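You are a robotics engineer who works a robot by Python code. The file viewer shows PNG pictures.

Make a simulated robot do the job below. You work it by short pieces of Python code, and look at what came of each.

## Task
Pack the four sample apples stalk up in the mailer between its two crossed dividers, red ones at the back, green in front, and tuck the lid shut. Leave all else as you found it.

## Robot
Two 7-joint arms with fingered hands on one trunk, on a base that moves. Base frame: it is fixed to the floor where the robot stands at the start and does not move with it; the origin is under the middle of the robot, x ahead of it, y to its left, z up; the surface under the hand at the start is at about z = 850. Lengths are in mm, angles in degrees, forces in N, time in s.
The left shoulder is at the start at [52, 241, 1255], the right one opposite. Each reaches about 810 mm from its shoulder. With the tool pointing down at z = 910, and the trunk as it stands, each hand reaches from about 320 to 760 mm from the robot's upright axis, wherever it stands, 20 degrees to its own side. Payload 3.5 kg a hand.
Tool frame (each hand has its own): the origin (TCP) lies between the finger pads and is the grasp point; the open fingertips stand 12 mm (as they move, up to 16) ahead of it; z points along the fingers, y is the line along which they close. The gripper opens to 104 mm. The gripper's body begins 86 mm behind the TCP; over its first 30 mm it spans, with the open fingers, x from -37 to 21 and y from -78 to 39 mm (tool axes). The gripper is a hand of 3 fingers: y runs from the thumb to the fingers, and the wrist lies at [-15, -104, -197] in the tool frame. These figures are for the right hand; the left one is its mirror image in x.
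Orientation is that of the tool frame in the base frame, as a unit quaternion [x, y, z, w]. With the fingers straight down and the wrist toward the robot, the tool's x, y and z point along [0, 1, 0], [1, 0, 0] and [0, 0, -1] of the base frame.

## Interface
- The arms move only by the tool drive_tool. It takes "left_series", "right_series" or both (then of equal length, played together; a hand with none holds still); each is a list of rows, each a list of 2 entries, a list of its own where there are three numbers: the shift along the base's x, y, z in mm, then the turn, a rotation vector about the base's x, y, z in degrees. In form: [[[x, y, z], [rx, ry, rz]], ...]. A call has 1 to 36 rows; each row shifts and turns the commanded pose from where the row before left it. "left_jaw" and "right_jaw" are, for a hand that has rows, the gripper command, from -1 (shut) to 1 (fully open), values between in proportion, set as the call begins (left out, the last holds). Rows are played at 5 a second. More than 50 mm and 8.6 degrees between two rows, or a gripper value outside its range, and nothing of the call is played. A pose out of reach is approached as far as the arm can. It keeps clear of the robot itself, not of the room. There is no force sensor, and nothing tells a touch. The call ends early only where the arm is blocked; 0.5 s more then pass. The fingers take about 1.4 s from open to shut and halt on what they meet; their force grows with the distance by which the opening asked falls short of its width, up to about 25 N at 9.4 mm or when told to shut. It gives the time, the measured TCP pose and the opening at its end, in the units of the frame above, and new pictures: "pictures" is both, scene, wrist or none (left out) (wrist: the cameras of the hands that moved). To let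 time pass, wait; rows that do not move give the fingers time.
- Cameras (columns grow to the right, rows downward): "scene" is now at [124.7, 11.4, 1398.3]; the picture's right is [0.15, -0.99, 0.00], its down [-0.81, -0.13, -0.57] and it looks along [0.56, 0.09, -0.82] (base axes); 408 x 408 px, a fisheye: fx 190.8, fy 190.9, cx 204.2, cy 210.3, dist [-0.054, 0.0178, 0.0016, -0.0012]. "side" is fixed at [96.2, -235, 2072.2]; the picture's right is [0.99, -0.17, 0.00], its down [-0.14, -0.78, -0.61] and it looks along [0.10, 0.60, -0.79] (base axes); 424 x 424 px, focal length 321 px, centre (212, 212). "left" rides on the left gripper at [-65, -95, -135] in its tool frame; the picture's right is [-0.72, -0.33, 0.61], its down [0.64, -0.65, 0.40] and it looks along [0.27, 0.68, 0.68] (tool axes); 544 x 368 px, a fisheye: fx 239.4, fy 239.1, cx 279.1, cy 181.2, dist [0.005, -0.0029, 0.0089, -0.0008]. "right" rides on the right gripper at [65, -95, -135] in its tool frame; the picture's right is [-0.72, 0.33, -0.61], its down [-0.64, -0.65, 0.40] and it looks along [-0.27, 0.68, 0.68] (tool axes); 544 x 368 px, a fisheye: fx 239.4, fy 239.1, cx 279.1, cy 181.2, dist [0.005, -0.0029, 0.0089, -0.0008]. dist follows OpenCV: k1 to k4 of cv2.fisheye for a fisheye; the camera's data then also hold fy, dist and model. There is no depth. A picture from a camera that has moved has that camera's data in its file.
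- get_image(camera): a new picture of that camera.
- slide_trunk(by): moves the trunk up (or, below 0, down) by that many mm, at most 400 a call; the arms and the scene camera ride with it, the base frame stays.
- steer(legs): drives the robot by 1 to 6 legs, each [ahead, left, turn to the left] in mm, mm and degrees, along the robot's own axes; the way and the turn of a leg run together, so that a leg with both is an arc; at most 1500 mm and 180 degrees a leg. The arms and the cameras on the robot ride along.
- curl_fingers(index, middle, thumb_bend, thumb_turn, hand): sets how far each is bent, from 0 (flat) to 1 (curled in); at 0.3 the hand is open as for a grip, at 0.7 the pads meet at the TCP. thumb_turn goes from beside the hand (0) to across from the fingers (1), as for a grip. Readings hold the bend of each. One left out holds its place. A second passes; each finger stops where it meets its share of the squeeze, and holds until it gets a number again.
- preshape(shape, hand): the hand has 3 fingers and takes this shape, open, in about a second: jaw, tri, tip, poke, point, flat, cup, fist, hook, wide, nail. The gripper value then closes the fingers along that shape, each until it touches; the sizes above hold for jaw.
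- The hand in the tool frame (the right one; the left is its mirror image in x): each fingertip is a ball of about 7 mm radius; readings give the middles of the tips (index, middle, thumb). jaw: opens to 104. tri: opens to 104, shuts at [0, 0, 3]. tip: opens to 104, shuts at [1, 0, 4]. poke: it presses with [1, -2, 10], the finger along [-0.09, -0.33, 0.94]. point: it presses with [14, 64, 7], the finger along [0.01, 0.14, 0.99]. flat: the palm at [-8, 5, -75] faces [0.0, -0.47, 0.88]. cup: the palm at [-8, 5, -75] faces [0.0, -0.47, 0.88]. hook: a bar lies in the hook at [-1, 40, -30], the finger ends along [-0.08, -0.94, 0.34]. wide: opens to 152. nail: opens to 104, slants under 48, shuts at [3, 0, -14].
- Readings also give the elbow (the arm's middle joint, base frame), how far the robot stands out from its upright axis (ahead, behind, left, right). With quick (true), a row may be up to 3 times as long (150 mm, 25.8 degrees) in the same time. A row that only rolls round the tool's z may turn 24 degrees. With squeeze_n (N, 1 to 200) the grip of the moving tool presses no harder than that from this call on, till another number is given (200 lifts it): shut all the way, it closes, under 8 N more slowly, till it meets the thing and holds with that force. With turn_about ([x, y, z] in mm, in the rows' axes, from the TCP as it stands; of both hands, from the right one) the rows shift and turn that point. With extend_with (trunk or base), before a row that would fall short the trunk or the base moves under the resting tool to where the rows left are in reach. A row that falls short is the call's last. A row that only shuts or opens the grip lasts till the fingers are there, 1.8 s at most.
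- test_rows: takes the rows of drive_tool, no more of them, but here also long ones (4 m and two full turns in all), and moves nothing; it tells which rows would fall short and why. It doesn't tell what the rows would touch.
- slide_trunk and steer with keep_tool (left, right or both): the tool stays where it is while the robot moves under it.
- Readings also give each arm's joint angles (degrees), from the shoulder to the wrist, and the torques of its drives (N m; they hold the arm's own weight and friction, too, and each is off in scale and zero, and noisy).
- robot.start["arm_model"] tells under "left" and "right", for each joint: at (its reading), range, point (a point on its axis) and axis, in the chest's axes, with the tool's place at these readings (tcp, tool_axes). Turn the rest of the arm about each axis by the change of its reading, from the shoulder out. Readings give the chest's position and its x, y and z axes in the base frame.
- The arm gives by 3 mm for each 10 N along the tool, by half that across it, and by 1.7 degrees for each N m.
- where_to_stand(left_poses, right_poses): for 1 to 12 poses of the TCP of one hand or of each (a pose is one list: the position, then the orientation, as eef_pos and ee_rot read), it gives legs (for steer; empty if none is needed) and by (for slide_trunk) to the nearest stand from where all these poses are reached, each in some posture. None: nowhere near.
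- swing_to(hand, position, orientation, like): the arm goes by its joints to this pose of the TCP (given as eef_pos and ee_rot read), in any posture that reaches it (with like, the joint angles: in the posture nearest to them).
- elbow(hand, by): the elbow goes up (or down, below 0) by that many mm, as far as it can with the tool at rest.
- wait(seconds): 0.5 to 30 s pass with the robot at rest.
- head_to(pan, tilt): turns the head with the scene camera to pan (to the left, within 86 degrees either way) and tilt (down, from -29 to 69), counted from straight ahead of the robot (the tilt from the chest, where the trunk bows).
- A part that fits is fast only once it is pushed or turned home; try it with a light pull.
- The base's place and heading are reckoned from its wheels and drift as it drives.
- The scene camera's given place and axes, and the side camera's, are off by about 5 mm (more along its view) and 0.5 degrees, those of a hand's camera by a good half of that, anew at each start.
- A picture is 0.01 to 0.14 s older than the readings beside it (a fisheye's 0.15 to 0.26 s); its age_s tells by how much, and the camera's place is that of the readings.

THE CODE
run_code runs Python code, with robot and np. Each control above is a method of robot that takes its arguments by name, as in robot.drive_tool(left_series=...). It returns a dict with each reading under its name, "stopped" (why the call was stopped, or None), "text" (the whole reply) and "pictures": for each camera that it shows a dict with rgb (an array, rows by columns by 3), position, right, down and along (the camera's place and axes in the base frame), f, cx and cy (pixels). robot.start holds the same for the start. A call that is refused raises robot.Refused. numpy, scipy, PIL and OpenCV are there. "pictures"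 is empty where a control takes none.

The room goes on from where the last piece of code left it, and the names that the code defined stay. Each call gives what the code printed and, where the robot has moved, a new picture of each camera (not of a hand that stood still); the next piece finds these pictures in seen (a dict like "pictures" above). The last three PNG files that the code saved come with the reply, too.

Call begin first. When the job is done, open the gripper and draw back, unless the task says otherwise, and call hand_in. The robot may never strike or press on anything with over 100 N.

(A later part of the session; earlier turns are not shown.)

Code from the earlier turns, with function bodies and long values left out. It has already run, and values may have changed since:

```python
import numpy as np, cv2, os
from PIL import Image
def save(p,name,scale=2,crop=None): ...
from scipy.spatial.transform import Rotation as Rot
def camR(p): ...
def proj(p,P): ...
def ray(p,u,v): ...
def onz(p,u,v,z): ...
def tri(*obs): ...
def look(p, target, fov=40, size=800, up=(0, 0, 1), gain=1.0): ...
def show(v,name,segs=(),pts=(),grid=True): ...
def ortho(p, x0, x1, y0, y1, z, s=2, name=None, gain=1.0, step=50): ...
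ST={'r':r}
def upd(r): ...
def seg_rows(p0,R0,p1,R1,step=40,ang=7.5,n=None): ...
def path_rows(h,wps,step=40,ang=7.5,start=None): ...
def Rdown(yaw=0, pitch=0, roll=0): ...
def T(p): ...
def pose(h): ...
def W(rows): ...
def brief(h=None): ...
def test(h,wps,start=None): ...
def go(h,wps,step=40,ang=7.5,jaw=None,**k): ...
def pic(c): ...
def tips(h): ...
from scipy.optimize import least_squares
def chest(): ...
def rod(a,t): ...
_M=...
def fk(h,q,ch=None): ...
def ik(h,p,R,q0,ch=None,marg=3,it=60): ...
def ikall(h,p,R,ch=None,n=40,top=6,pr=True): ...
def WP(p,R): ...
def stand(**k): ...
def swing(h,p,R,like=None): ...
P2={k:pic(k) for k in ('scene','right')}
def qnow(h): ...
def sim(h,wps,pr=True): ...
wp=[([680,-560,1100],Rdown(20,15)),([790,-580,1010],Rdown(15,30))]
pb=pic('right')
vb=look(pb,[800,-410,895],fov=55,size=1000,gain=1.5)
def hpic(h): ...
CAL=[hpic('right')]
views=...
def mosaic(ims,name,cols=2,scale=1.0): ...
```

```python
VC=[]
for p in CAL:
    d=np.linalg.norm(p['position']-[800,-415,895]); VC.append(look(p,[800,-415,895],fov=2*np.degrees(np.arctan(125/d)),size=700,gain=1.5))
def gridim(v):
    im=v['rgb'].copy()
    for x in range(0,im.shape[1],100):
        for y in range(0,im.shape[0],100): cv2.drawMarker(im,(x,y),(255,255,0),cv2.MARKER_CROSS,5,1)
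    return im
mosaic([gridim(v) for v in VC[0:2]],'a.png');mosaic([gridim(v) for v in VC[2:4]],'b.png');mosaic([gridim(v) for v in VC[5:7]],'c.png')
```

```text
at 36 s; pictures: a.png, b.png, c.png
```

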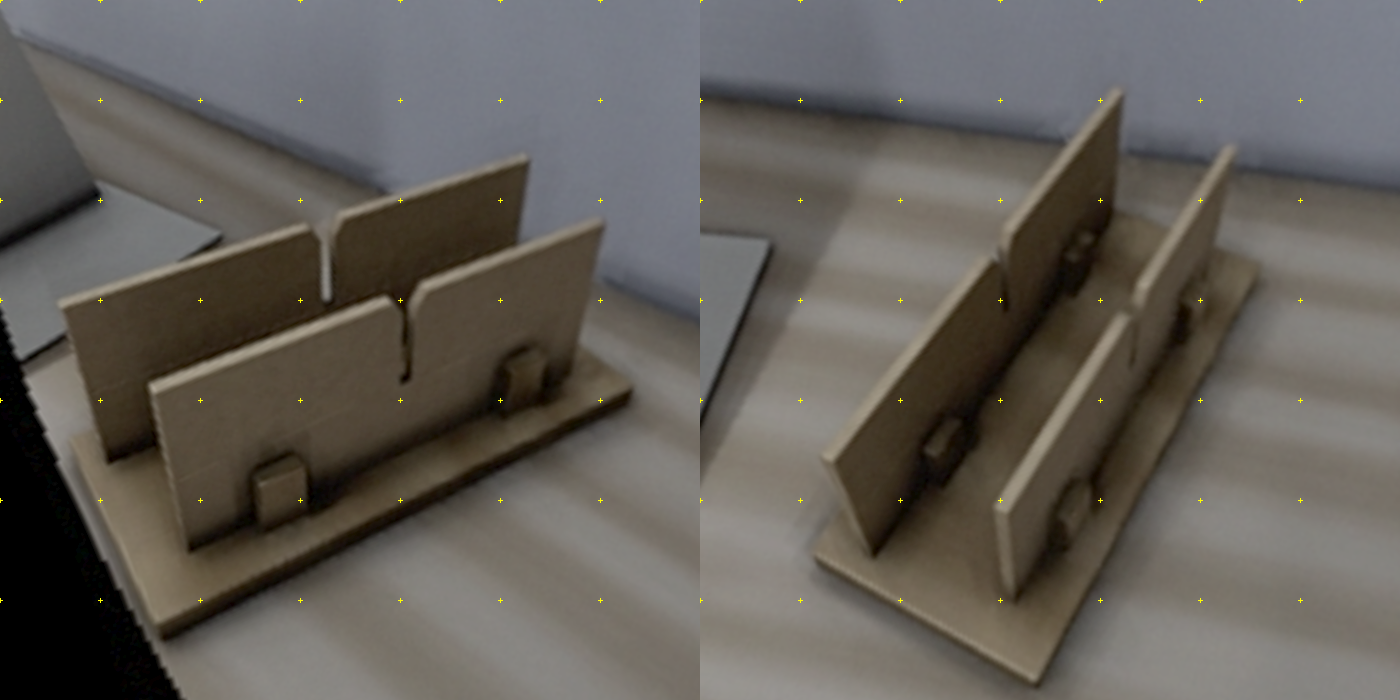

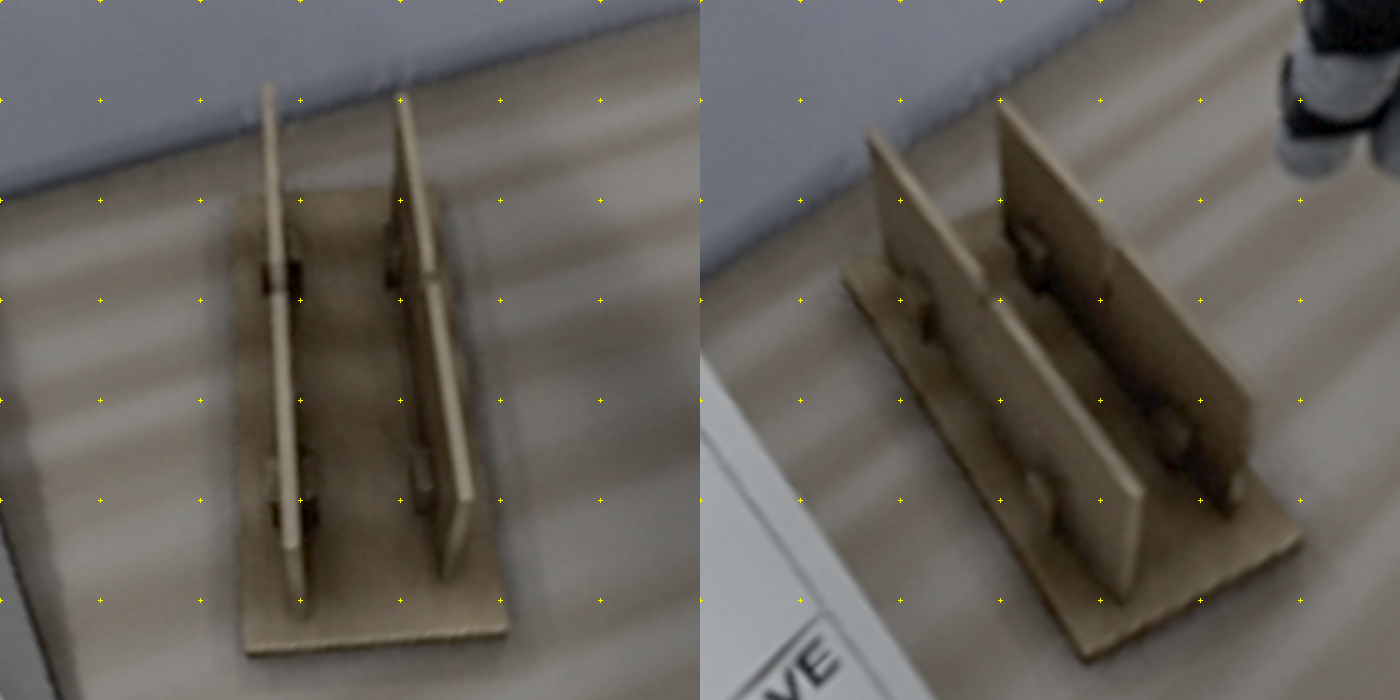

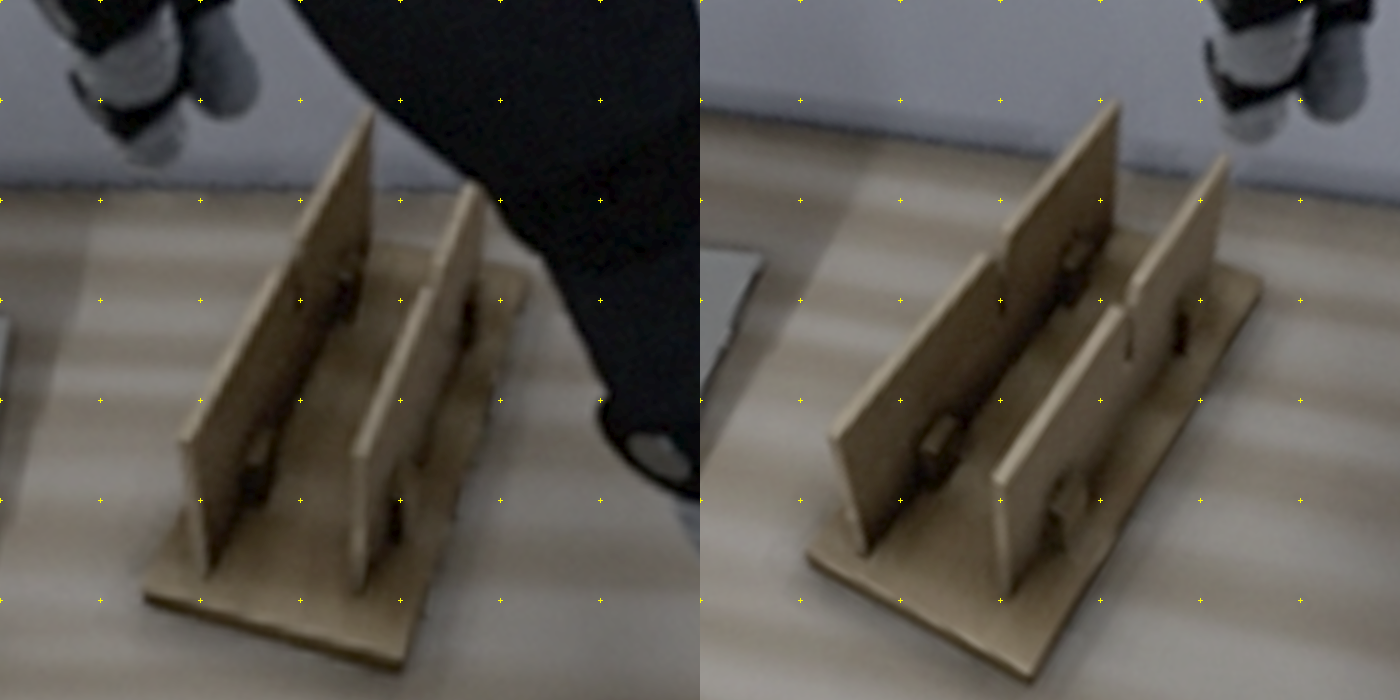

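```python
OBS={
'Lnt':{0:(62,304),1:(128,459),2:(291,547),3:(436,492),5:(185,443),6:(136,436)},
'Lft':{0:(527,157),1:(419,91),2:(268,84),3:(170,128),5:(370,107),6:(416,101)},
'Rnt':{0:(153,388),1:(303,510),2:(465,497),3:(551,401),5:(359,456),6:(299,481)},
'Rft':{0:(603,220),1:(532,147),2:(402,93),3:(303,99),6:(525,156)},
'Lnb':{0:(107,459),1:(171,553),2:(300,617),3:(426,600),5:(204,574),6:(161,554)},
'Rnb':{0:(188,548),1:(313,599),2:(448,575),3:(533,513),5:(358,590),6:(307,594)},
'Bnr':{0:(161,628),1:(336,680),2:(507,628),3:(602,535),5:(403,660),6:(329,674)},
'Bnl':{1:(114,554),2:(245,648),3:(389,653),5:(143,591),6:(107,551)},
'Lslot':{0:(327,301),1:(306,308),6:(302,311)},
'Rslot':{0:(405,380),1:(433,363),6:(429,359)},
}
PT={}
for k,o in OBS.items():
    X,e=tri(*[(VC[i],*uv) for i,uv in o.items()]); PT[k]=X; print(k,X,e)
for a in 'LR':
    d=PT[a+'ft']-PT[a+'nt']; print(a,np.linalg.norm(d),np.degrees(np.arctan2(d[1],d[0])),PT[a+'nt']-PT[a+'nb'],(PT[a+'ft']+PT[a+'nt'])/2)
```

```text
Lnt [ 724.4 -365.5  934.2] [1.0, 0.4, 1.2, 1.9, 2.6, 0.5]
Lft [ 896.8 -425.   935.3] [0.8, 0.3, 1.0, 1.5, 0.7, 1.3]
Rnt [ 718.3 -415.2  933.2] [1.4, 1.1, 1.2, 1.8, 2.0, 0.9]
Rft [ 871.4 -468.9  935.5] [0.7, 0.5, 1.4, 1.8, 2.1]
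Lnb [ 724.8 -365.6  868.1] [0.3, 1.0, 1.7, 2.1, 1.1, 2.2]
Rnb [ 717.7 -416.2  868. ] [0.8, 0.6, 1.6, 1.8, 1.6, 1.2]
Bnr [ 695.3 -428.1  862. ] [0.6, 0.4, 1.6, 2.2, 1.6, 1.8]
Bnl [ 723.7 -345.3  863.2] [0.5, 1.9, 2.0, 2.4, 1.0]
Lslot [ 809.3 -396.6  902.9] [0.1, 0.9, 0.9]
Rslot [ 793.5 -444.2  902.5] [0.9, 0.8, 0.8]
L 182.3955148614962 -19.03258774119985 [-0.5  0.1 66.1] [ 810.6 -395.2  934.8]
R 162.25936539901994 -19.31351462989546 [ 0.6  1.  65.2] [ 794.8 -442.1  934.4]
at 36 s; pictures: none, as the robot has not moved
```

```python
def corr(p,m):
    # m: [dx,dy,dz (camera axes, mm), rx,ry,rz (camera axes, deg)]
    q=dict(p); C=camR(p); C2=C@Rot.from_rotvec(np.radians(m[3:6])).as_matrix()
    q['position']=p['position']+C@np.asarray(m[:3]); q['right'],q['down'],q['along']=C2.T; return q
def topix(v,p,u,w): return proj(p,v['position']+ray(v,u,w)*100)
def planeview(p,o,ex,ey,a0,a1,b0,b1,s):
    A,B=np.meshgrid(np.arange(a0,a1,1/s),np.arange(b0,b1,1/s))
    P=o+A[...,None]*ex+B[...,None]*ey; m=proj(p,P).astype(np.float32)
    return cv2.remap(np.ascontiguousarray(p['rgb']),m[...,0],m[...,1],cv2.INTER_CUBIC),m
def plane_tracks(pics,o,ex,ey,ext,s=2,ref=0,n=60,win=22,srch=24,thr=0.85):
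    ims=[planeview(p,o,ex,ey,*ext,s) for p in pics]; g=[cv2.GaussianBlur(cv2.cvtColor(i,cv2.COLOR_RGB2GRAY),(0,0),1.5) for i,_ in ims]
    c=cv2.goodFeaturesToTrack(g[ref],n,0.05,20,blockSize=9)[:,0].astype(int); out=[]
    for x,y in c:
        if min(x,y)<win+srch or x>g[0].shape[1]-win-srch-1 or y>g[0].shape[0]-win-srch-1: continue
        t=g[ref][y-win:y+win+1,x-win:x+win+1]; tr={}
        for i in range(len(pics)):
            S_=g[i][y-win-srch:y+win+srch+1,x-win-srch:x+win+srch+1]
            if S_.min()<3: continue
            R_=cv2.matchTemplate(S_,t,cv2.TM_CCOEFF_NORMED); _,mx,_,(a,b)=cv2.minMaxLoc(R_)
            if mx<thr or min(a,b)<1 or max(a,b)>2*srch-1: continue
            da=0.5*(R_[b,a-1]-R_[b,a+1])/(R_[b,a-1]-2*mx+R_[b,a+1]); db=0.5*(R_[b-1,a]-R_[b+1,a])/(R_[b-1,a]-2*mx+R_[b+1,a])
            P=o+(ext[0]+(x+a+da-srch)/s)*ex+(ext[2]+(y+b+db-srch)/s)*ey
            tr[i]=proj(pics[i],P)
        if len(tr)>=3: out.append(tr)
    return out,[i for i,_ in ims]
def BA(pics,tracks,fixed_m=None,sp=0.6,sr=0.08,spx=0.4):
    X0=np.array([tri(*[(pics[i],*uv) for i,uv in t.items()])[0] for t in tracks]); n=len(pics)
    idx=[[j for j,t in enumerate(tracks) if i in t] for i in range(n)]; uv=[np.array([tracks[j][i] for j in idx[i]]).reshape(-1,2) for i in range(n)]
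    def f(x):
        m=x[:6]; d=x[6:6+6*n].reshape(n,6); X=x[6+6*n:].reshape(-1,3); res=[m[:3]/3,m[3:]/0.3] if fixed_m is None else [(m-fixed_m)*100]
        for i in range(n):
            res+=[d[i,:3]/sp,d[i,3:]/sr]
            if idx[i]: res.append(((proj(corr(pics[i],m+d[i]),X[idx[i]])-uv[i])/spx).ravel())
        return np.concatenate(res)
    s=least_squares(f,np.r_[np.zeros(6+6*n),X0.ravel()],loss='soft_l1')
    cov=np.linalg.inv(s.jac.T@s.jac)
    print('rms',np.sqrt(np.mean(s.fun**2)).round(2),'mount',np.round(s.x[:6],2).tolist(),'sd',np.round(np.sqrt(np.diag(cov)[:6]),2).tolist())
    return s.x[:6],s.x[6:6+6*n].reshape(n,6),s.x[6+6*n:].reshape(-1,3)
pics=CAL+[P2['right']]
o=np.array([674.9,-282.8,861.2]); ex=np.array([0.045,-1,0]); ex/=np.linalg.norm(ex); ey=-(np.array([815.3,-278.2,1119.3])-o); ey/=np.linalg.norm(ey)
trk,ims=plane_tracks(pics,o,ex,ey,(-330,30,-320,30),ref=4,n=70)
print(len(trk),[sum(i in t for t in trk) for i in range(len(pics))])
mosaic(ims,'a.png',cols=4,scale=0.5)
man=[{i:topix(VC[i],CAL[i],*uv) for i,uv in o_.items()} for o_ in OBS.values()]
mR,dR,X=BA(pics,man+trk)
print(np.round(dR,2).tolist())
for k,x in zip(OBS,X): PT[k]=x; print(k,x)
```

```text
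41 [0, 0, 1, 24, 41, 40, 6, 41]
rms 0.44 mount [-0.62, 3.03, 0.92, 0.11, -0.06, -0.24] sd [1.35, 1.12, 1.29, 0.12, 0.14, 0.15]
[[-0.55, 0.31, 0.23, 0.01, -0.03, -0.02], [-0.14, -0.25, -0.11, -0.0, -0.01, 0.02], [1.33, 0.19, -0.03, -0.02, 0.07, -0.01], [-0.28, 0.22, 0.0, -0.03, -0.03, 0.03], [0.19, -0.7, 0.24, 0.03, 0.02, 0.04], [-0.1, -0.11, -0.12, 0.04, -0.04, -0.02], [0.18, 0.3, -0.22, -0.02, 0.03, -0.07], [-0.02, -0.06, 0.06, 0.0, -0.0, 0.0]]
Lnt [ 723.5 -367.1  931. ]
Lft [ 896.9 -426.1  931.7]
Rnt [ 717.  -417.5  930.9]
Rft [ 871.6 -470.5  931.8]
Lnb [ 724.4 -367.4  863.6]
Rnb [ 717.  -418.4  864.2]
Bnr [ 694.6 -430.3  858.4]
Bnl [ 722.6 -347.   859.5]
Lslot [ 809.2 -398.2  899.1]
Rslot [ 793.6 -446.   898.4]
at 36 s; pictures: a.png
```

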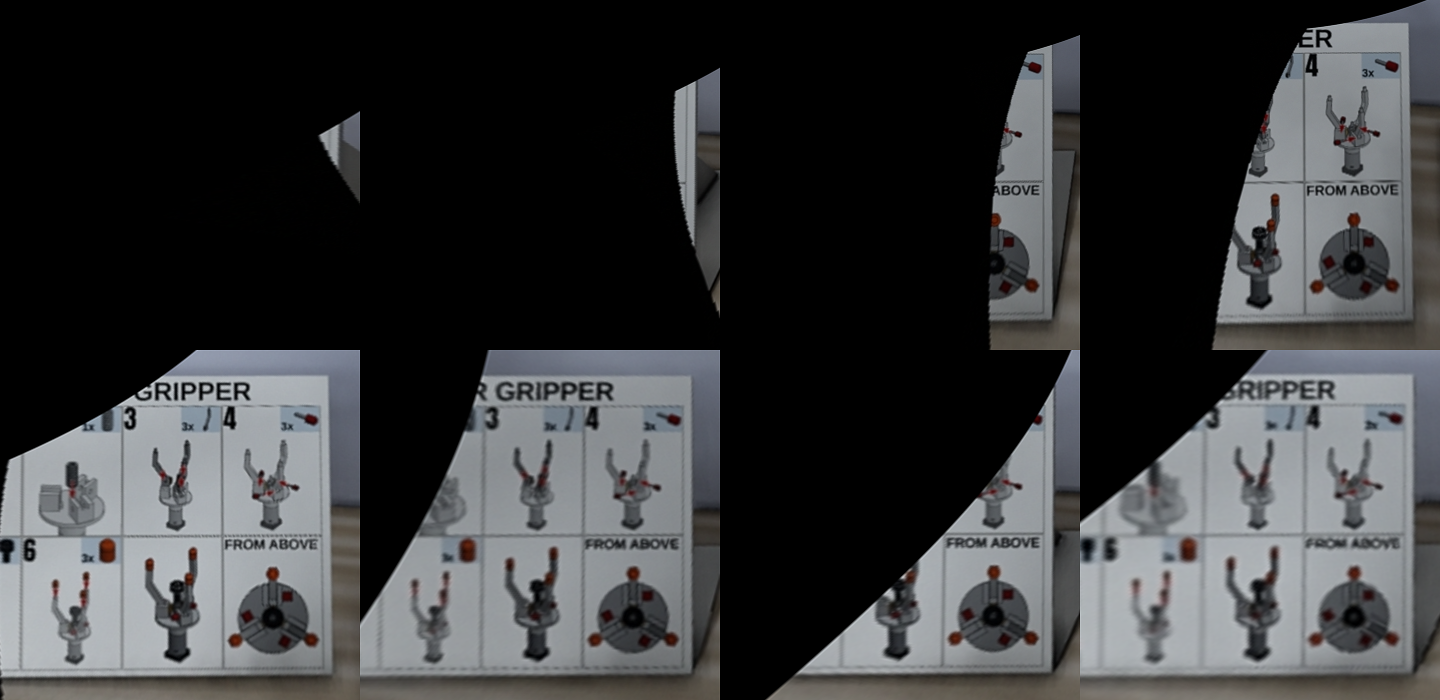

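```python
MNT={'right':mR.copy(),'left':np.zeros(6)}
NOM={'right':(np.array([65,-95,-135.]),None)}
def circ(v,im,C,rad,col):
    a=C-v['position']; a/=np.linalg.norm(a); e1=np.cross(a,[0.3,0.2,1]); e1/=np.linalg.norm(e1); e2=np.cross(a,e1)
    t=np.linspace(0,2*np.pi,40); q=proj(v,C+rad*(np.cos(t)[:,None]*e1+np.sin(t)[:,None]*e2))
    cv2.polylines(im,[np.round(q*16).astype(np.int32)],False,col,1,cv2.LINE_AA,4)
p=hpic('right'); tp=tips('right'); ims=[]
for pp in (p,corr(p,mR)):
    for c in (tp[:2].mean(0),tp[2]):
        v=look(pp,c,fov=22,size=500,gain=1.6); im=v['rgb'].copy()
        for t in tp: circ(v,im,t,7,(255,255,0))
        ims.append(im)
mosaic(ims,'a.png')
```

```text
at 36 s; pictures: a.png
```

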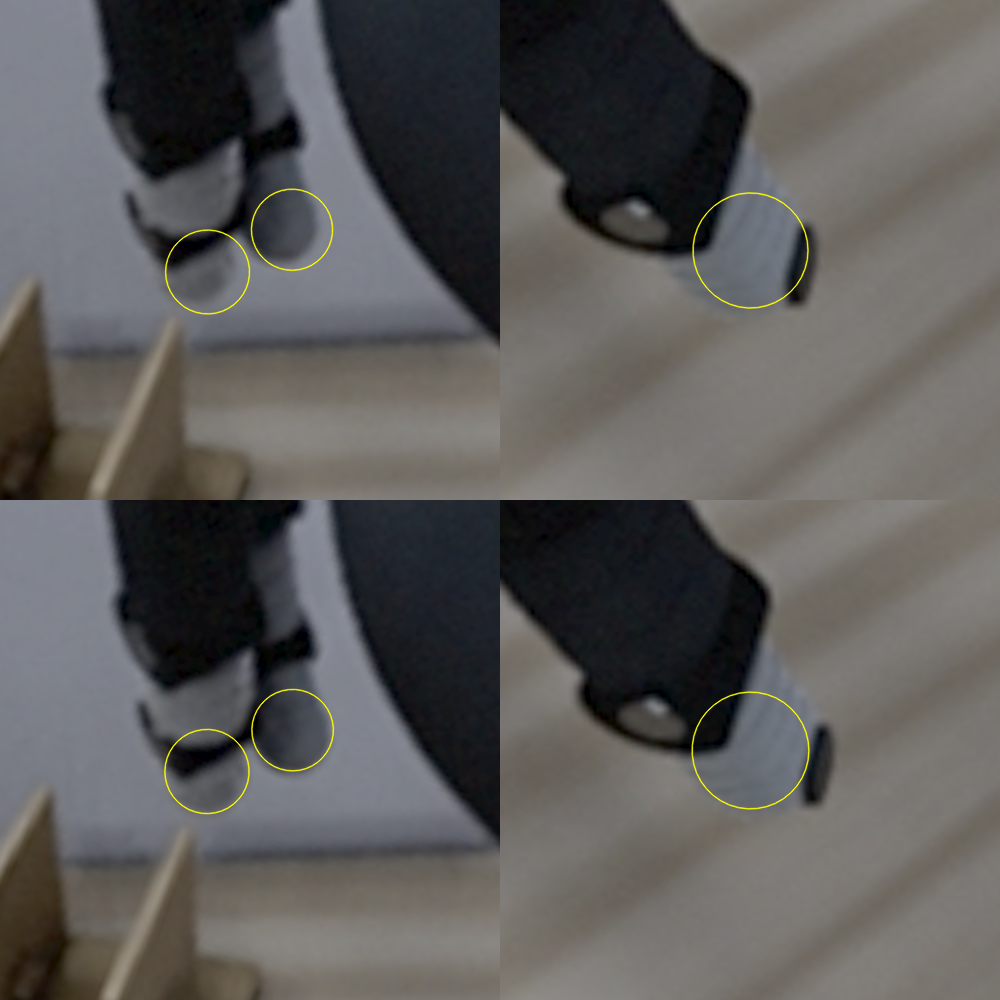

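```python
def hpic(h):
    p=corr(pic(h),MNT[h]); p['tool']=pose(h); return p
dL=PT['Lft']-PT['Lnt']; dL[2]=0; dL/=np.linalg.norm(dL); cL=(PT['Lft']+PT['Lnt'])/2
dR_=PT['Rft']-PT['Rnt']; dR_[2]=0; dR_/=np.linalg.norm(dR_); cR=(PT['Rft']+PT['Rnt'])/2
yawD=np.degrees(np.arctan2(dL[1],dL[0]))+90; print(yawD,cL,cR)
gL=cL-45*dL+[0,0,-16]
for roll in (-10,-15,-20,-25,-30):
    print(roll); R=Rdown(yawD,0,roll)
    sim('right',[(gL+[0,0,70],R),(gL,R)])
```

```text
71.20354830022379 [ 810.2 -396.6  931.3] [ 794.3 -444.   931.3]
-10
  q [99, 32, -84, 55, 110, -64, -56] e 0.1 elb [ 448.2 -554.9 1161. ] wrist [ 715.6 -474.8 1182.2]
  q [92, 32, -85, 54, 109, -58, -60] e 0.1 elb [ 447.2 -553.  1127. ] wrist [ 715.6 -474.8 1112.2]
-15
  q [99, 36, -85, 63, 106, -59, -54] e 0.0 elb [ 439.3 -571.  1160.9] wrist [ 699.5 -469.3 1179.7]
  q [92, 35, -86, 62, 105, -52, -57] e 0.1 elb [ 438.5 -569.2 1127.7] wrist [ 699.4 -469.3 1109.7]
-20
  q [100, 39, -87, 70, 102, -53, -50] e 0.0 elb [ 431.2 -584.1 1161.4] wrist [ 683.6 -463.8 1175.8]
  q [92, 38, -88, 69, 100, -46, -53] e 0.1 elb [ 430.8 -582.  1129.1] wrist [ 683.5 -463.8 1105.8]
-25
  q [100, 41, -89, 76, 96, -48, -47] e 0.0 elb [ 423.7 -594.9 1162.4] wrist [ 668.1 -458.6 1170.5]
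  q [93, 40, -91, 75, 94, -41, -49] e 0.1 elb [ 424.  -592.3 1131.1] wrist [ 668.  -458.6 1100.5]
-30
  q [101, 43, -91, 82, 90, -44, -43] e 0.0 elb [ 417.  -603.9 1163.9] wrist [ 653.  -453.4 1163.7]
  q [94, 42, -93, 80, 87, -36, -43] e 0.1 elb [ 418.2 -600.6 1133.5] wrist [ 653.  -453.4 1093.7]
at 36 s; pictures: none, as the robot has not moved
```

```python
RgL=Rdown(yawD,0,-20)
go('right',[(gL+[-20,-10,90],RgL)],jaw=-0.48); go('right',[(gL+[0,0,40],RgL)],step=20); upd(robot.wait(seconds=0.5)); brief('right'); print(ST['r']['right_fingertips'])
def divsegs(c,d,L,up=np.array([0,0,1.]),H=69,slot=True):
    # c: middle of the slot edge; up points from the solid edge to the slot edge
    a=c-d*L/2; b=c+d*L/2
    s=[(a,b),(a,a-up*H),(b,b-up*H),(a-up*H,b-up*H)]
    if slot: s.append((c,c-up*H/2))
    return s
p=hpic('right'); v=look(p,gL,fov=70,size=900,gain=1.5)
tp=tips('right')
show(v,'a.png',segs=divsegs(cL,dL,183)+divsegs(cR,dR_,163),pts=list(tp)+[t-[0,0,40] for t in tp])
nL=np.cross([0,0,1],dL); print([(round((t-cL)@dL,1),round((t-cL)@nL,1),round(t[2],1)) for t in tp])
```

```text
err [-0.4 -0.6  2.7]
right [ 767.1 -382.8  957.9] y [0.326, 0.945, -0.003] z [0.319, -0.112, -0.941] w 28.6 q [97.2, 39.1, -86.1, 71.2, 99.9, -51.9, -50.0] elb [ 429.  -584.3 1141.1]
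t 39.2 base [  99.  -177.9] -0.1 chest [ 162.  -177.4 1156.4]
[[5.6, 21.1, 3.8], [-11.0, 21.3, 4.5], [-0.1, -20.2, 3.8]]
[(np.float64(-49.2), np.float64(20.2), np.float64(952.4)), (np.float64(-33.3), np.float64(20.4), np.float64(957.3)), (np.float64(-44.0), np.float64(-21.1), np.float64(954.4))]
at 39 s; pictures: scene, right, side, a.png
```

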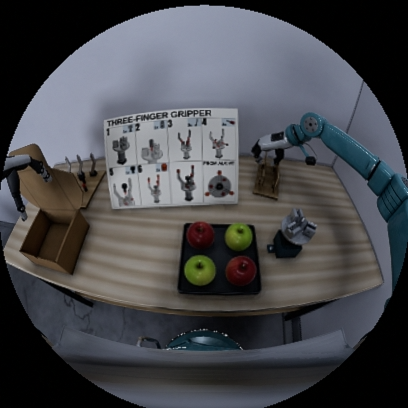

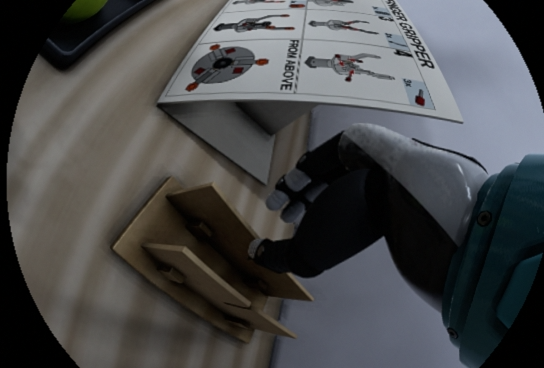

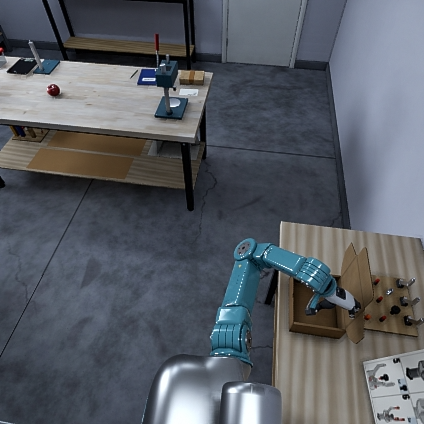

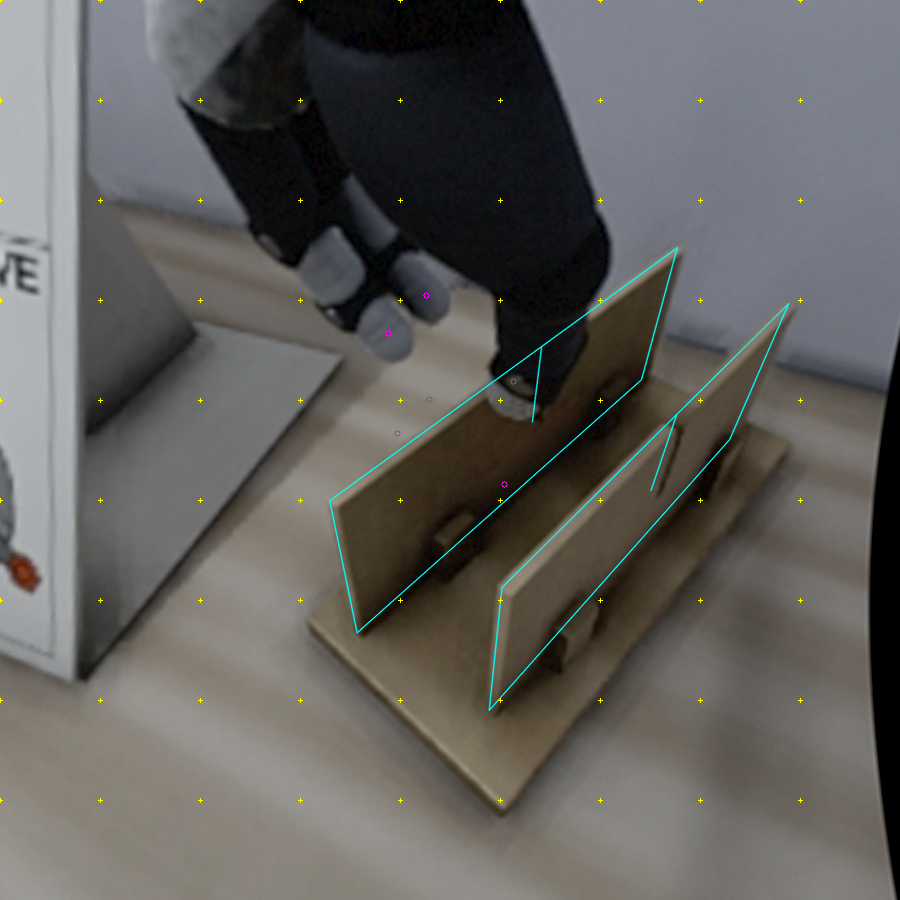

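```python
g=gL-1.0*nL
go('right',[(g+[0,0,35],RgL)],jaw=-0.65); upd(robot.wait(seconds=0.5))
go('right',[(g,RgL)],step=10); brief('right')
p=hpic('right'); v=look(p,gL,fov=70,size=700,gain=1.5); show(v,'a.png',pts=list(tips('right')))
def grip(h,val,n=3,**k):
    r=upd(robot.drive_tool(**{h+'_series':[[[0,0,0],[0,0,0]]]*n,h+'_jaw':val},**k)); return r
grip('right',-1,squeeze_n=15); brief('right'); print(ST['r']['right_fingertips'])
p=hpic('right'); v=look(p,gL,fov=70,size=700,gain=1.5); show(v,'b.png',pts=list(tips('right')),segs=divsegs(cL,dL,183))
```

```text
right [ 768.  -383.6  914.1] y [0.328, 0.945, 0.002] z [0.325, -0.111, -0.939] w 17.8 q [92.1, 39.0, -86.1, 70.8, 97.9, -47.3, -51.6] elb [ 430.3 -585.3 1120.8]
t 41.6 base [  99.  -177.9] -0.1 chest [ 162.  -177.4 1156.4]
right [ 767.8 -383.5  914.1] y [0.326, 0.945, 0.002] z [0.327, -0.111, -0.939] w 0.0 q [92.1, 39.0, -86.1, 70.9, 97.9, -47.3, -51.6] elb [ 430.3 -585.3 1120.8]
t 43.2 base [  99.  -177.9] -0.1 chest [ 162.  -177.4 1156.4]
[[6.3, 6.5, 3.6], [-11.9, 6.2, 4.4], [0.0, -5.8, 3.6]]
at 43 s; pictures: scene, right, side, a.png, b.png
```

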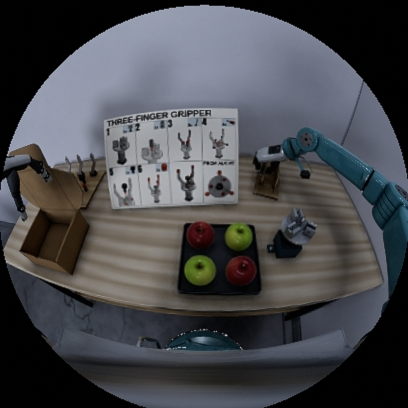

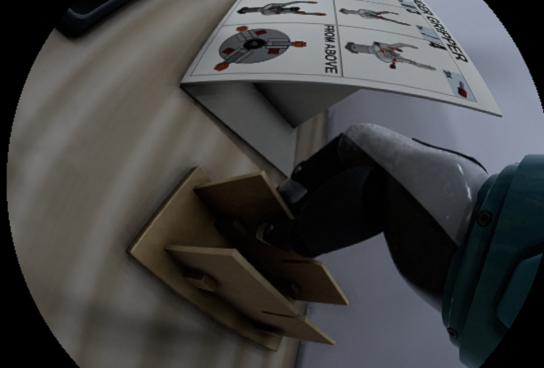

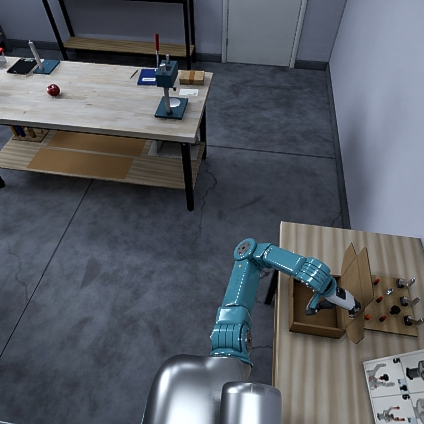

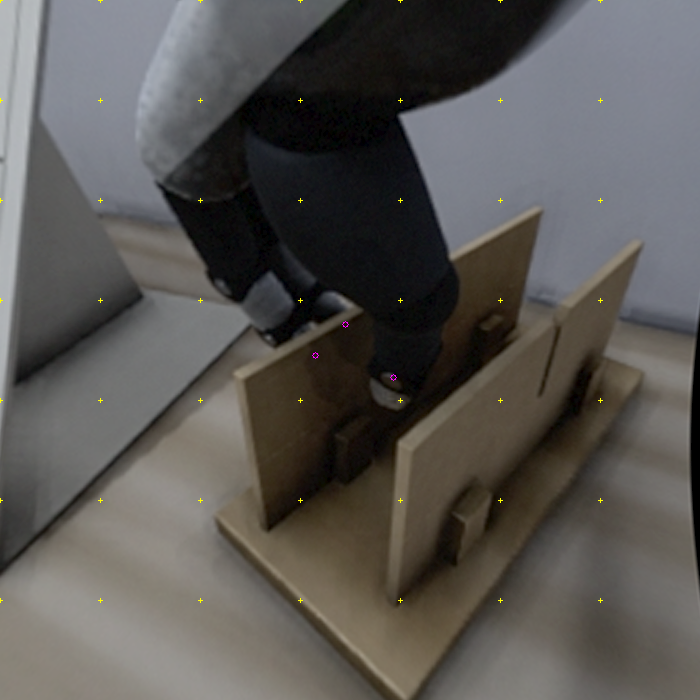

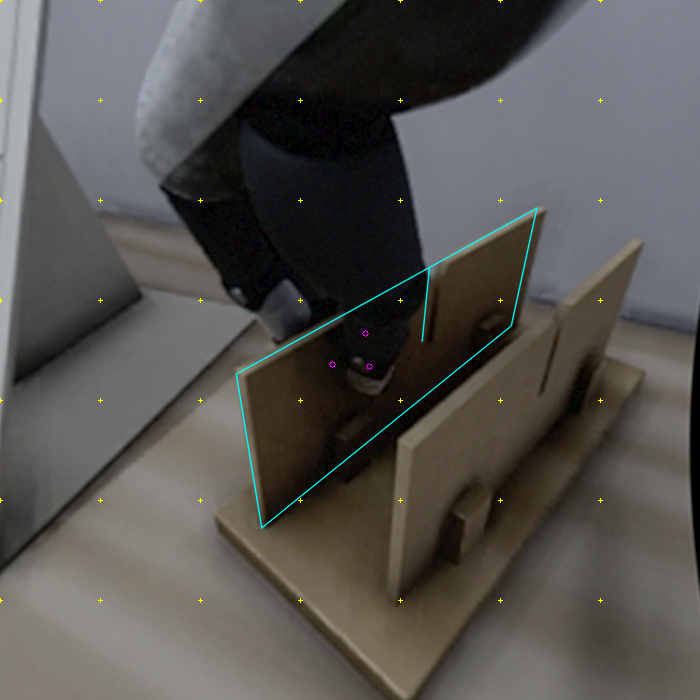

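```python
t0,R0=pose('right')
HB={'c':R0.inv().apply(cL-1.0*nL+1.0*dL-t0),'d':R0.inv().apply(dL),'u':R0.inv().apply([0,0,1.]),'L':183}
def held(h,Hh):
    t,R=pose(h); return t+R.apply(Hh['c']),R.apply(Hh['d']),R.apply(Hh['u'])
def heldsegs(h,Hh):
    c,d,u=held(h,Hh); return divsegs(c,d,Hh['L'],u)
go('right',[(t0+[0,0,12],R0)],step=4)
p=hpic('right'); v=look(p,gL,fov=70,size=700,gain=1.5); show(v,'a.png',segs=heldsegs('right',HB)+divsegs(cR,dR_,163))
go('right',[(t0+[0,0,40],R0)],step=7); brief('right')
p=hpic('right'); v=look(p,gL+[0,0,20],fov=70,size=700,gain=1.5); show(v,'b.png',segs=heldsegs('right',HB)+divsegs(cR,dR_,163))
```

```text
err [-0.4  0.8  2.1]
err [ 0.1  0.4 -2.9]
right [ 767.9 -383.1  951.2] y [0.328, 0.945, 0.002] z [0.325, -0.111, -0.939] w 0.0 q [96.2, 39.2, -86.1, 71.5, 99.2, -50.8, -50.1] elb [ 432.3 -585.8 1138.4]
t 45.4 base [  99.  -177.9] -0.1 chest [ 162.2 -177.3 1157.3]
at 45 s; pictures: scene, right, side, a.png, b.png
```

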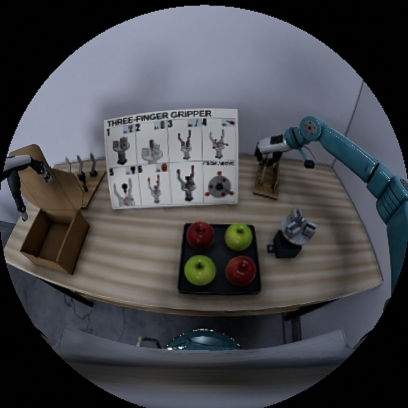

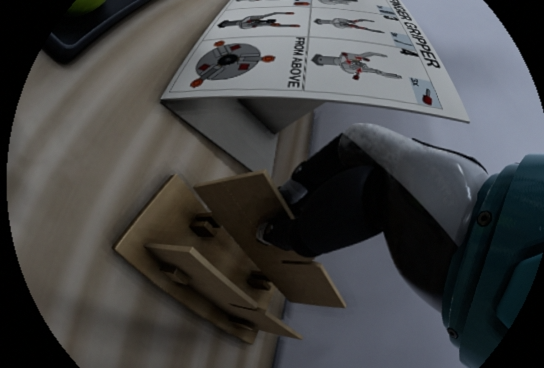

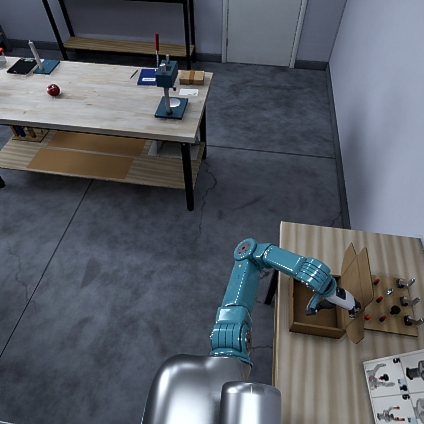

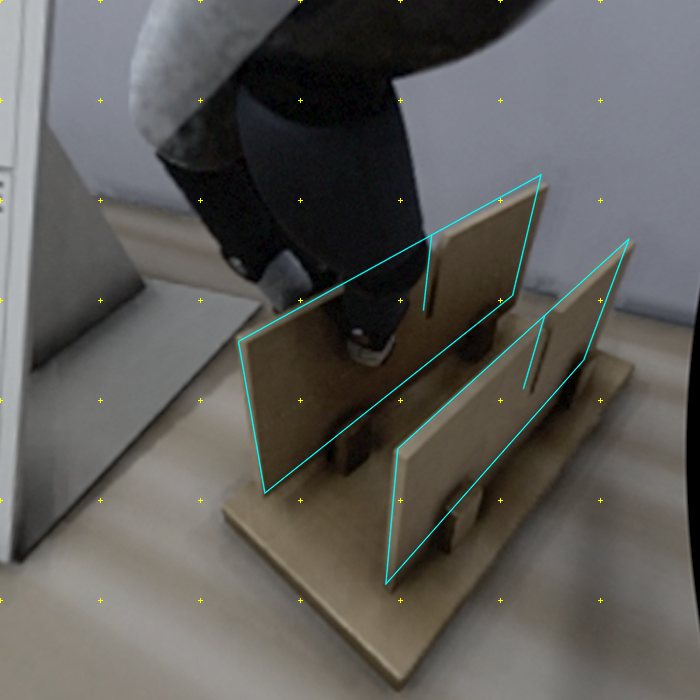

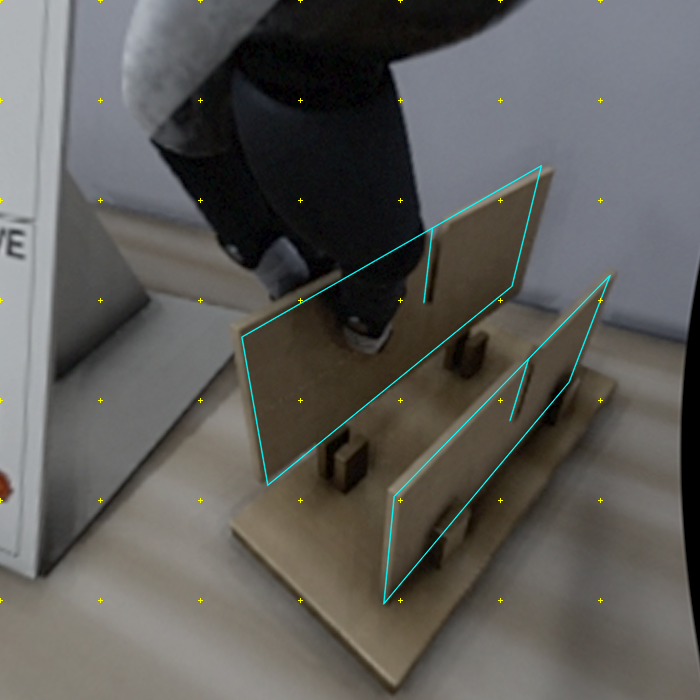

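```python
t,R=pose('right')
go('right',[(t+[0,0,70],R),(t+[-120,20,130],R)],step=25); brief()
def frame(d,u):
    d=np.array(d,float); u=np.array(u,float); return np.array([d,np.cross(u,d),u]).T  # columns d,n,u
def tool_from_div(c,F,Hh):
    Fh=frame(Hh['d'],Hh['u']); R=Rot.from_matrix(F@Fh.T); return c-R.apply(Hh['c']),R
phi=np.radians(30)
# wanted left grasp: divider in the left tool frame
dl=np.array([np.cos(phi),0,-np.sin(phi)]); ul=np.array([np.sin(phi),0,np.cos(phi)])
print(np.cross(ul,dl))
HBL={'d':dl,'u':ul,'c':-35*dl+(69-14)*ul,'L':183}
def margin(h,q): m=_M[h]; return np.min(np.minimum(q-m['rng'][:,0],m['rng'][:,1]-q))
out=[]
ch=chest(); qr=qnow('right'); ql=qnow('left')
for x in (540,600):
  for z in (1080,1140):
    for tilt in (0,30,60,90):   # n turns from +x up to +z
      for inp in (-50,-25,0,25):
        F=Rot.from_euler('y',-tilt,degrees=True).as_matrix()@Rot.from_euler('x',inp,degrees=True).as_matrix()@frame([0,0,-1],[0,-1,0])
        c=np.array([x,-200,z]); tr,Rr=tool_from_div(c,F,HB); tl,Rl=tool_from_div(c,F,HBL)
        q1,e1=ik('right',tr,Rr,qr,ch); q2,e2=ik('left',tl,Rl,ql,ch)
        if e1<1 and e2<1: out.append((min(margin('right',q1),margin('left',q2)),x,z,tilt,inp,q1.round(),q2.round(),fk('right',q1)[2][3],fk('left',q2)[2][3]))
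out.sort(key=lambda a:-a[0])
for o_ in out[:12]: print(*o_)
print(frame([0,0,-1],[0,-1,0]))
```

```text
err [-1.3  0.1  1.8]
left [ 481.8  199.7 1099.7] y [1.0, -0.003, -0.004] z [-0.004, -0.002, -1.0] w 103.5 q [30.3, 77.1, 22.5, 132.4, 84.7, -102.6, 37.6] elb [ 225.3  361.7 1113.9]
right [ 646.6 -363.  1083. ] y [0.328, 0.945, 0.002] z [0.327, -0.111, -0.939] w 0.0 q [112.5, 53.2, -83.9, 104.6, 96.7, -62.4, -23.9] elb [ 375.8 -643.9 1202.5]
t 47.6 base [  99.  -177.9] -0.1 chest [ 162.2 -177.3 1157.5]
[-0.  1.  0.]
21.13598784182345 600 1140 0 0 [113.  50. -87. 123.  59. -31. 125.] [ 22.  16. -21. 117.  93. -18.  47.] [ 391.1 -630.4 1204.4] [271.2 135.2 873.5]
19.051147942123833 600 1080 0 25 [  98.   55. -100.  125.  138.   22.   39.] [ 29.  30. -23. 122.  67. -30.  71.] [ 377.4 -648.4 1144.1] [294.  205.8 911.2]
18.68986091808347 600 1080 0 0 [ 97.  50. -82. 125.  46. -32. 126.] [ 14.   4. -11. 109. 104. -33.  24.] [ 394.9 -632.5 1148.4] [232.9  76.1 855.6]
17.84978366347073 600 1140 0 25 [ 121.   53. -115.  126.  142.   24.   49.] [ 41.  38. -29. 125.  58. -30.  94.] [ 373.2 -643.5 1217.2] [332.6 237.  956.5]
15.73187755801079 600 1080 60 0 [ 81.  51. -94. 128. 107.  38. -10.] [ 50.  -7.   5.  51. 127. -92. -49.] [ 378.5 -636.6 1083.4] [396.1  26.8 942.3]
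11.93557350404177 600 1140 60 0 [  98.   52. -101.  132.  121.   40.  -12.] [ 50.  -7.   3.  63. 128. -83. -41.] [ 387.7 -639.3 1143.7] [396.8  26.7 943. ]
11.895779540626961 540 1140 90 0 [ 47.  47. -58. 132.  59.  24.  -2.] [ 55.  -6.   1.  65. 129. -98. -56.] [ 326.2 -623.7  985.7] [416.3  29.3 964.3]
11.314224358159578 600 1140 30 25 [ 56.  46. -49. 124. 153.   4. -17.] [ 32.  20. -15. 115.  96. -31.  18.] [ 356.1 -622.  1014.5] [316.8 157.  899.2]
10.980010132255359 600 1080 30 0 [ 52.  42. -45. 133.  22. -33.  95.] [ 28.  -9.   3.  82. 120. -66. -18.] [ 357.4 -603.4  992.1] [303.7  15.9 880.5]
10.604298041196586 540 1080 30 25 [ 34.  45. -40. 133. 149.   3. -27.] [ 13.   3.  -3. 123.  92. -49.   7.] [ 291.7 -620.3  957.7] [226.9  79.2 854.9]
10.490444033455049 600 1140 30 0 [ 71.  46. -53. 134.  25. -37. 107.] [ 30.  -7.  -1.  91. 119. -56.  -9.] [ 387.8 -618.8 1060.8] [314.   27.5 883.5]
9.570527487725855 540 1080 90 0 [  9.  10. -16. 125. 122. -40. -83.] [  53.   -7.    3.   57.  127. -105.  -64.] [ 203.1 -460.3  854.9] [407.7  29.5 954.1]
[[ 0.  1.  0.]
 [ 0.  0. -1.]
 [-1.  0.  0.]]
at 48 s; pictures: scene, right, side
```

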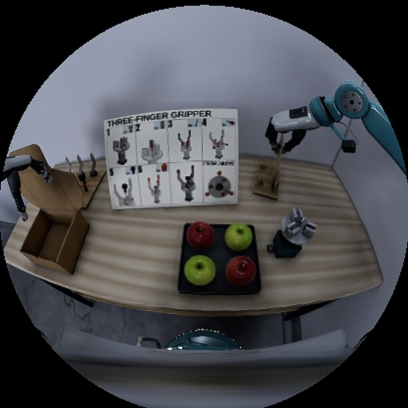

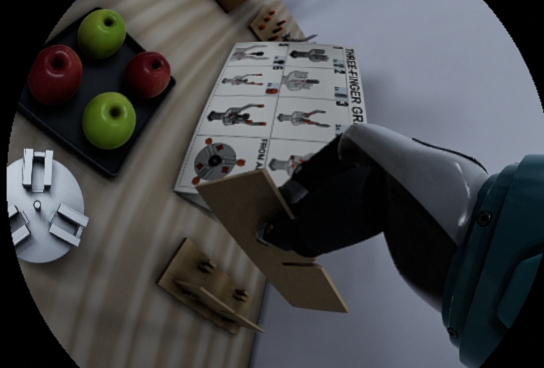

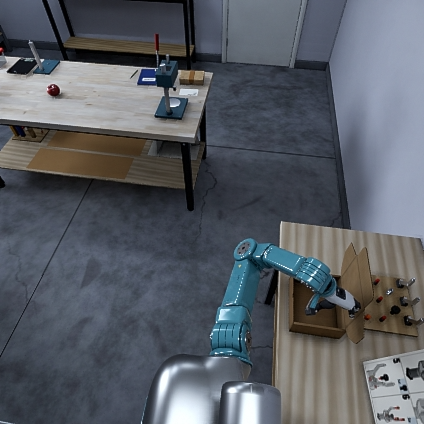

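```python
def ho(c,inp,tilt=0):
    F=Rot.from_euler('y',-tilt,degrees=True).as_matrix()@Rot.from_euler('x',inp,degrees=True).as_matrix()@frame([0,0,-1],[0,-1,0])
    return F,tool_from_div(np.array(c,float),F,HB),tool_from_div(np.array(c,float),F,HBL)
for inp in (10,20,30,40):
    F,(tr,Rr),(tl,Rl)=ho([610,-210,1170],inp); print(inp,tr,Rr.as_matrix()[:,2].round(2).tolist(),tl,Rl.as_matrix()[:,2].round(2).tolist())
    wr=[([610,-300,1160],pose('right')[1]),(tr,Rr)]; sim('right',wr); test('right',wr)
    wl=[([500,120,1180],pose('left')[1]),(tl-Rl.apply([0,0,90]),Rl),(tl,Rl)]; sim('left',wl); test('left',wl)
```

```text
10 [ 609.7 -200.9 1217.6] [0.0, 0.98, -0.18] [ 610.  -149.8 1145.1] [-0.0, -0.94, 0.34]
  q [122, 44, -81, 106, 99, -70, -11] e 0.3 elb [ 396.4 -608.8 1248.9] wrist [ 524.6 -381.4 1350. ]
  q [109, 53, -84, 121, 58, -24, 128] e 0.1 elb [ 380.2 -643.4 1189.5] wrist [ 505.2 -397.7 1238.2]
every row is in reach
right fingertips at the last pose, as now bent (base frame): [[535.0, -366.0, 1222.0], [533.0, -369.0, 1205.0], [522.0, -364.0, 1217.0]]
  q [18, 122, 27, 125, 110, -70, 47] e 0.3 elb [ 185.4  312.4 1326.3] wrist [ 396.4  135.8 1377.6]
  q [-63, 124, 43, 118, 94, 50, 92] e 3.7 elb [ 366.8  301.2 1188.9] wrist [ 505.5  115.  1032.7]
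  q [-63, 137, 50, 121, 115, 51, 77] e 0.3 elb [ 413.2  252.5 1206.6] wrist [ 505.4   30.4 1063.4]
every row is in reach
left fingertips at the last pose, as now bent (base frame): [[597.0, -337.0, 1152.0], [596.0, -343.0, 1136.0], [485.0, -304.0, 1146.0]]
20 [ 609.7 -209.3 1218.5] [0.0, 1.0, -0.0] [ 610.  -146.3 1155.9] [-0.0, -0.98, 0.17]
  q [122, 44, -81, 106, 99, -70, -11] e 0.3 elb [ 396.4 -608.8 1248.9] wrist [ 524.6 -381.4 1350. ]
  q [90, 54, -68, 123, 46, -22, 135] e 0.2 elb [ 379.3 -645.9 1131.4] wrist [ 505.  -406.7 1204.4]
every row is in reach
right fingertips at the last pose, as now bent (base frame): [[532.0, -375.0, 1223.0], [531.0, -375.0, 1206.0], [519.0, -372.0, 1218.0]]
  q [18, 122, 27, 125, 110, -70, 47] e 0.3 elb [ 185.4  312.4 1326.3] wrist [ 396.4  135.8 1377.6]
  q [-63, 114, 56, 121, 89, 27, 94] e 13.1 elb [ 326.1  328.6 1181.8] wrist [ 505.5  133.9 1091.2]
  q [-61, 130, 57, 123, 122, 34, 67] e 0.0 elb [ 388.7  278.6 1208.1] wrist [ 505.5   45.3 1106.8]
every row is in reach
left fingertips at the last pose, as now bent (base frame): [[598.0, -334.0, 1162.0], [597.0, -338.0, 1146.0], [486.0, -301.0, 1156.0]]
30 [ 609.7 -217.7 1217.9] [0.0, 0.99, 0.17] [ 610.  -144.9 1167.2] [0.0, -1.0, 0.0]
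  q [122, 44, -81, 106, 99, -70, -11] e 0.3 elb [ 396.4 -608.8 1248.9] wrist [ 524.6 -381.4 1350. ]
  q [122, 54, -113, 124, 134, 23, 60] e 0.2 elb [ 367.1 -648.3 1218. ] wrist [ 505.2 -409.6 1169.8]
every row is in reach
right fingertips at the last pose, as now bent (base frame): [[529.0, -384.0, 1223.0], [529.0, -381.0, 1206.0], [517.0, -380.0, 1218.0]]
  q [18, 122, 27, 125, 110, -70, 47] e 0.3 elb [ 185.4  312.4 1326.3] wrist [ 396.4  135.8 1377.6]
  q [-60, 110, 66, 122, 76, 8, 107] e 0.3 elb [ 307.7  337.  1188.1] wrist [ 505.2  142.1 1152. ]
  q [-50, 130, 53, 124, 132, 24, 59] e 0.3 elb [ 372.9  280.1 1246.3] wrist [ 505.5   52.4 1152.1]
every row is in reach
left fingertips at the last pose, as now bent (base frame): [[598.0, -334.0, 1173.0], [598.0, -335.0, 1156.0], [486.0, -300.0, 1167.0]]
40 [ 609.7 -225.9 1215.8] [0.0, 0.94, 0.34] [ 610.  -145.4 1178.5] [0.0, -0.98, -0.17]
  q [122, 44, -81, 106, 99, -70, -11] e 0.3 elb [ 396.4 -608.8 1248.9] wrist [ 524.6 -381.4 1350. ]
  q [78, 54, -68, 124, 150, 16, 31] e 0.1 elb [ 368.8 -646.9 1090. ] wrist [ 505.1 -406.5 1135.1]
every row is in reach
right fingertips at the last pose, as now bent (base frame): [[527.0, -393.0, 1222.0], [527.0, -387.0, 1206.0], [514.0, -388.0, 1217.0]]
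  q [18, 122, 27, 125, 110, -70, 47] e 0.3 elb [ 185.4  312.4 1326.3] wrist [ 396.4  135.8 1377.6]
  q [-43, 112, 58, 121, 143, -5, 44] e 0.2 elb [ 302.3  332.1 1225.8] wrist [ 505.5  140.1 1213.6]
  q [-39, 132, 49, 123, 148, 15, 47] e 0.3 elb [ 358.   273.4 1283.8] wrist [ 505.5   51.6 1197.8]
every row is in reach
left fingertips at the last pose, as now bent (base frame): [[597.0, -335.0, 1184.0], [599.0, -334.0, 1167.0], [486.0, -300.0, 1178.0]]
at 48 s; pictures: scene, side
```

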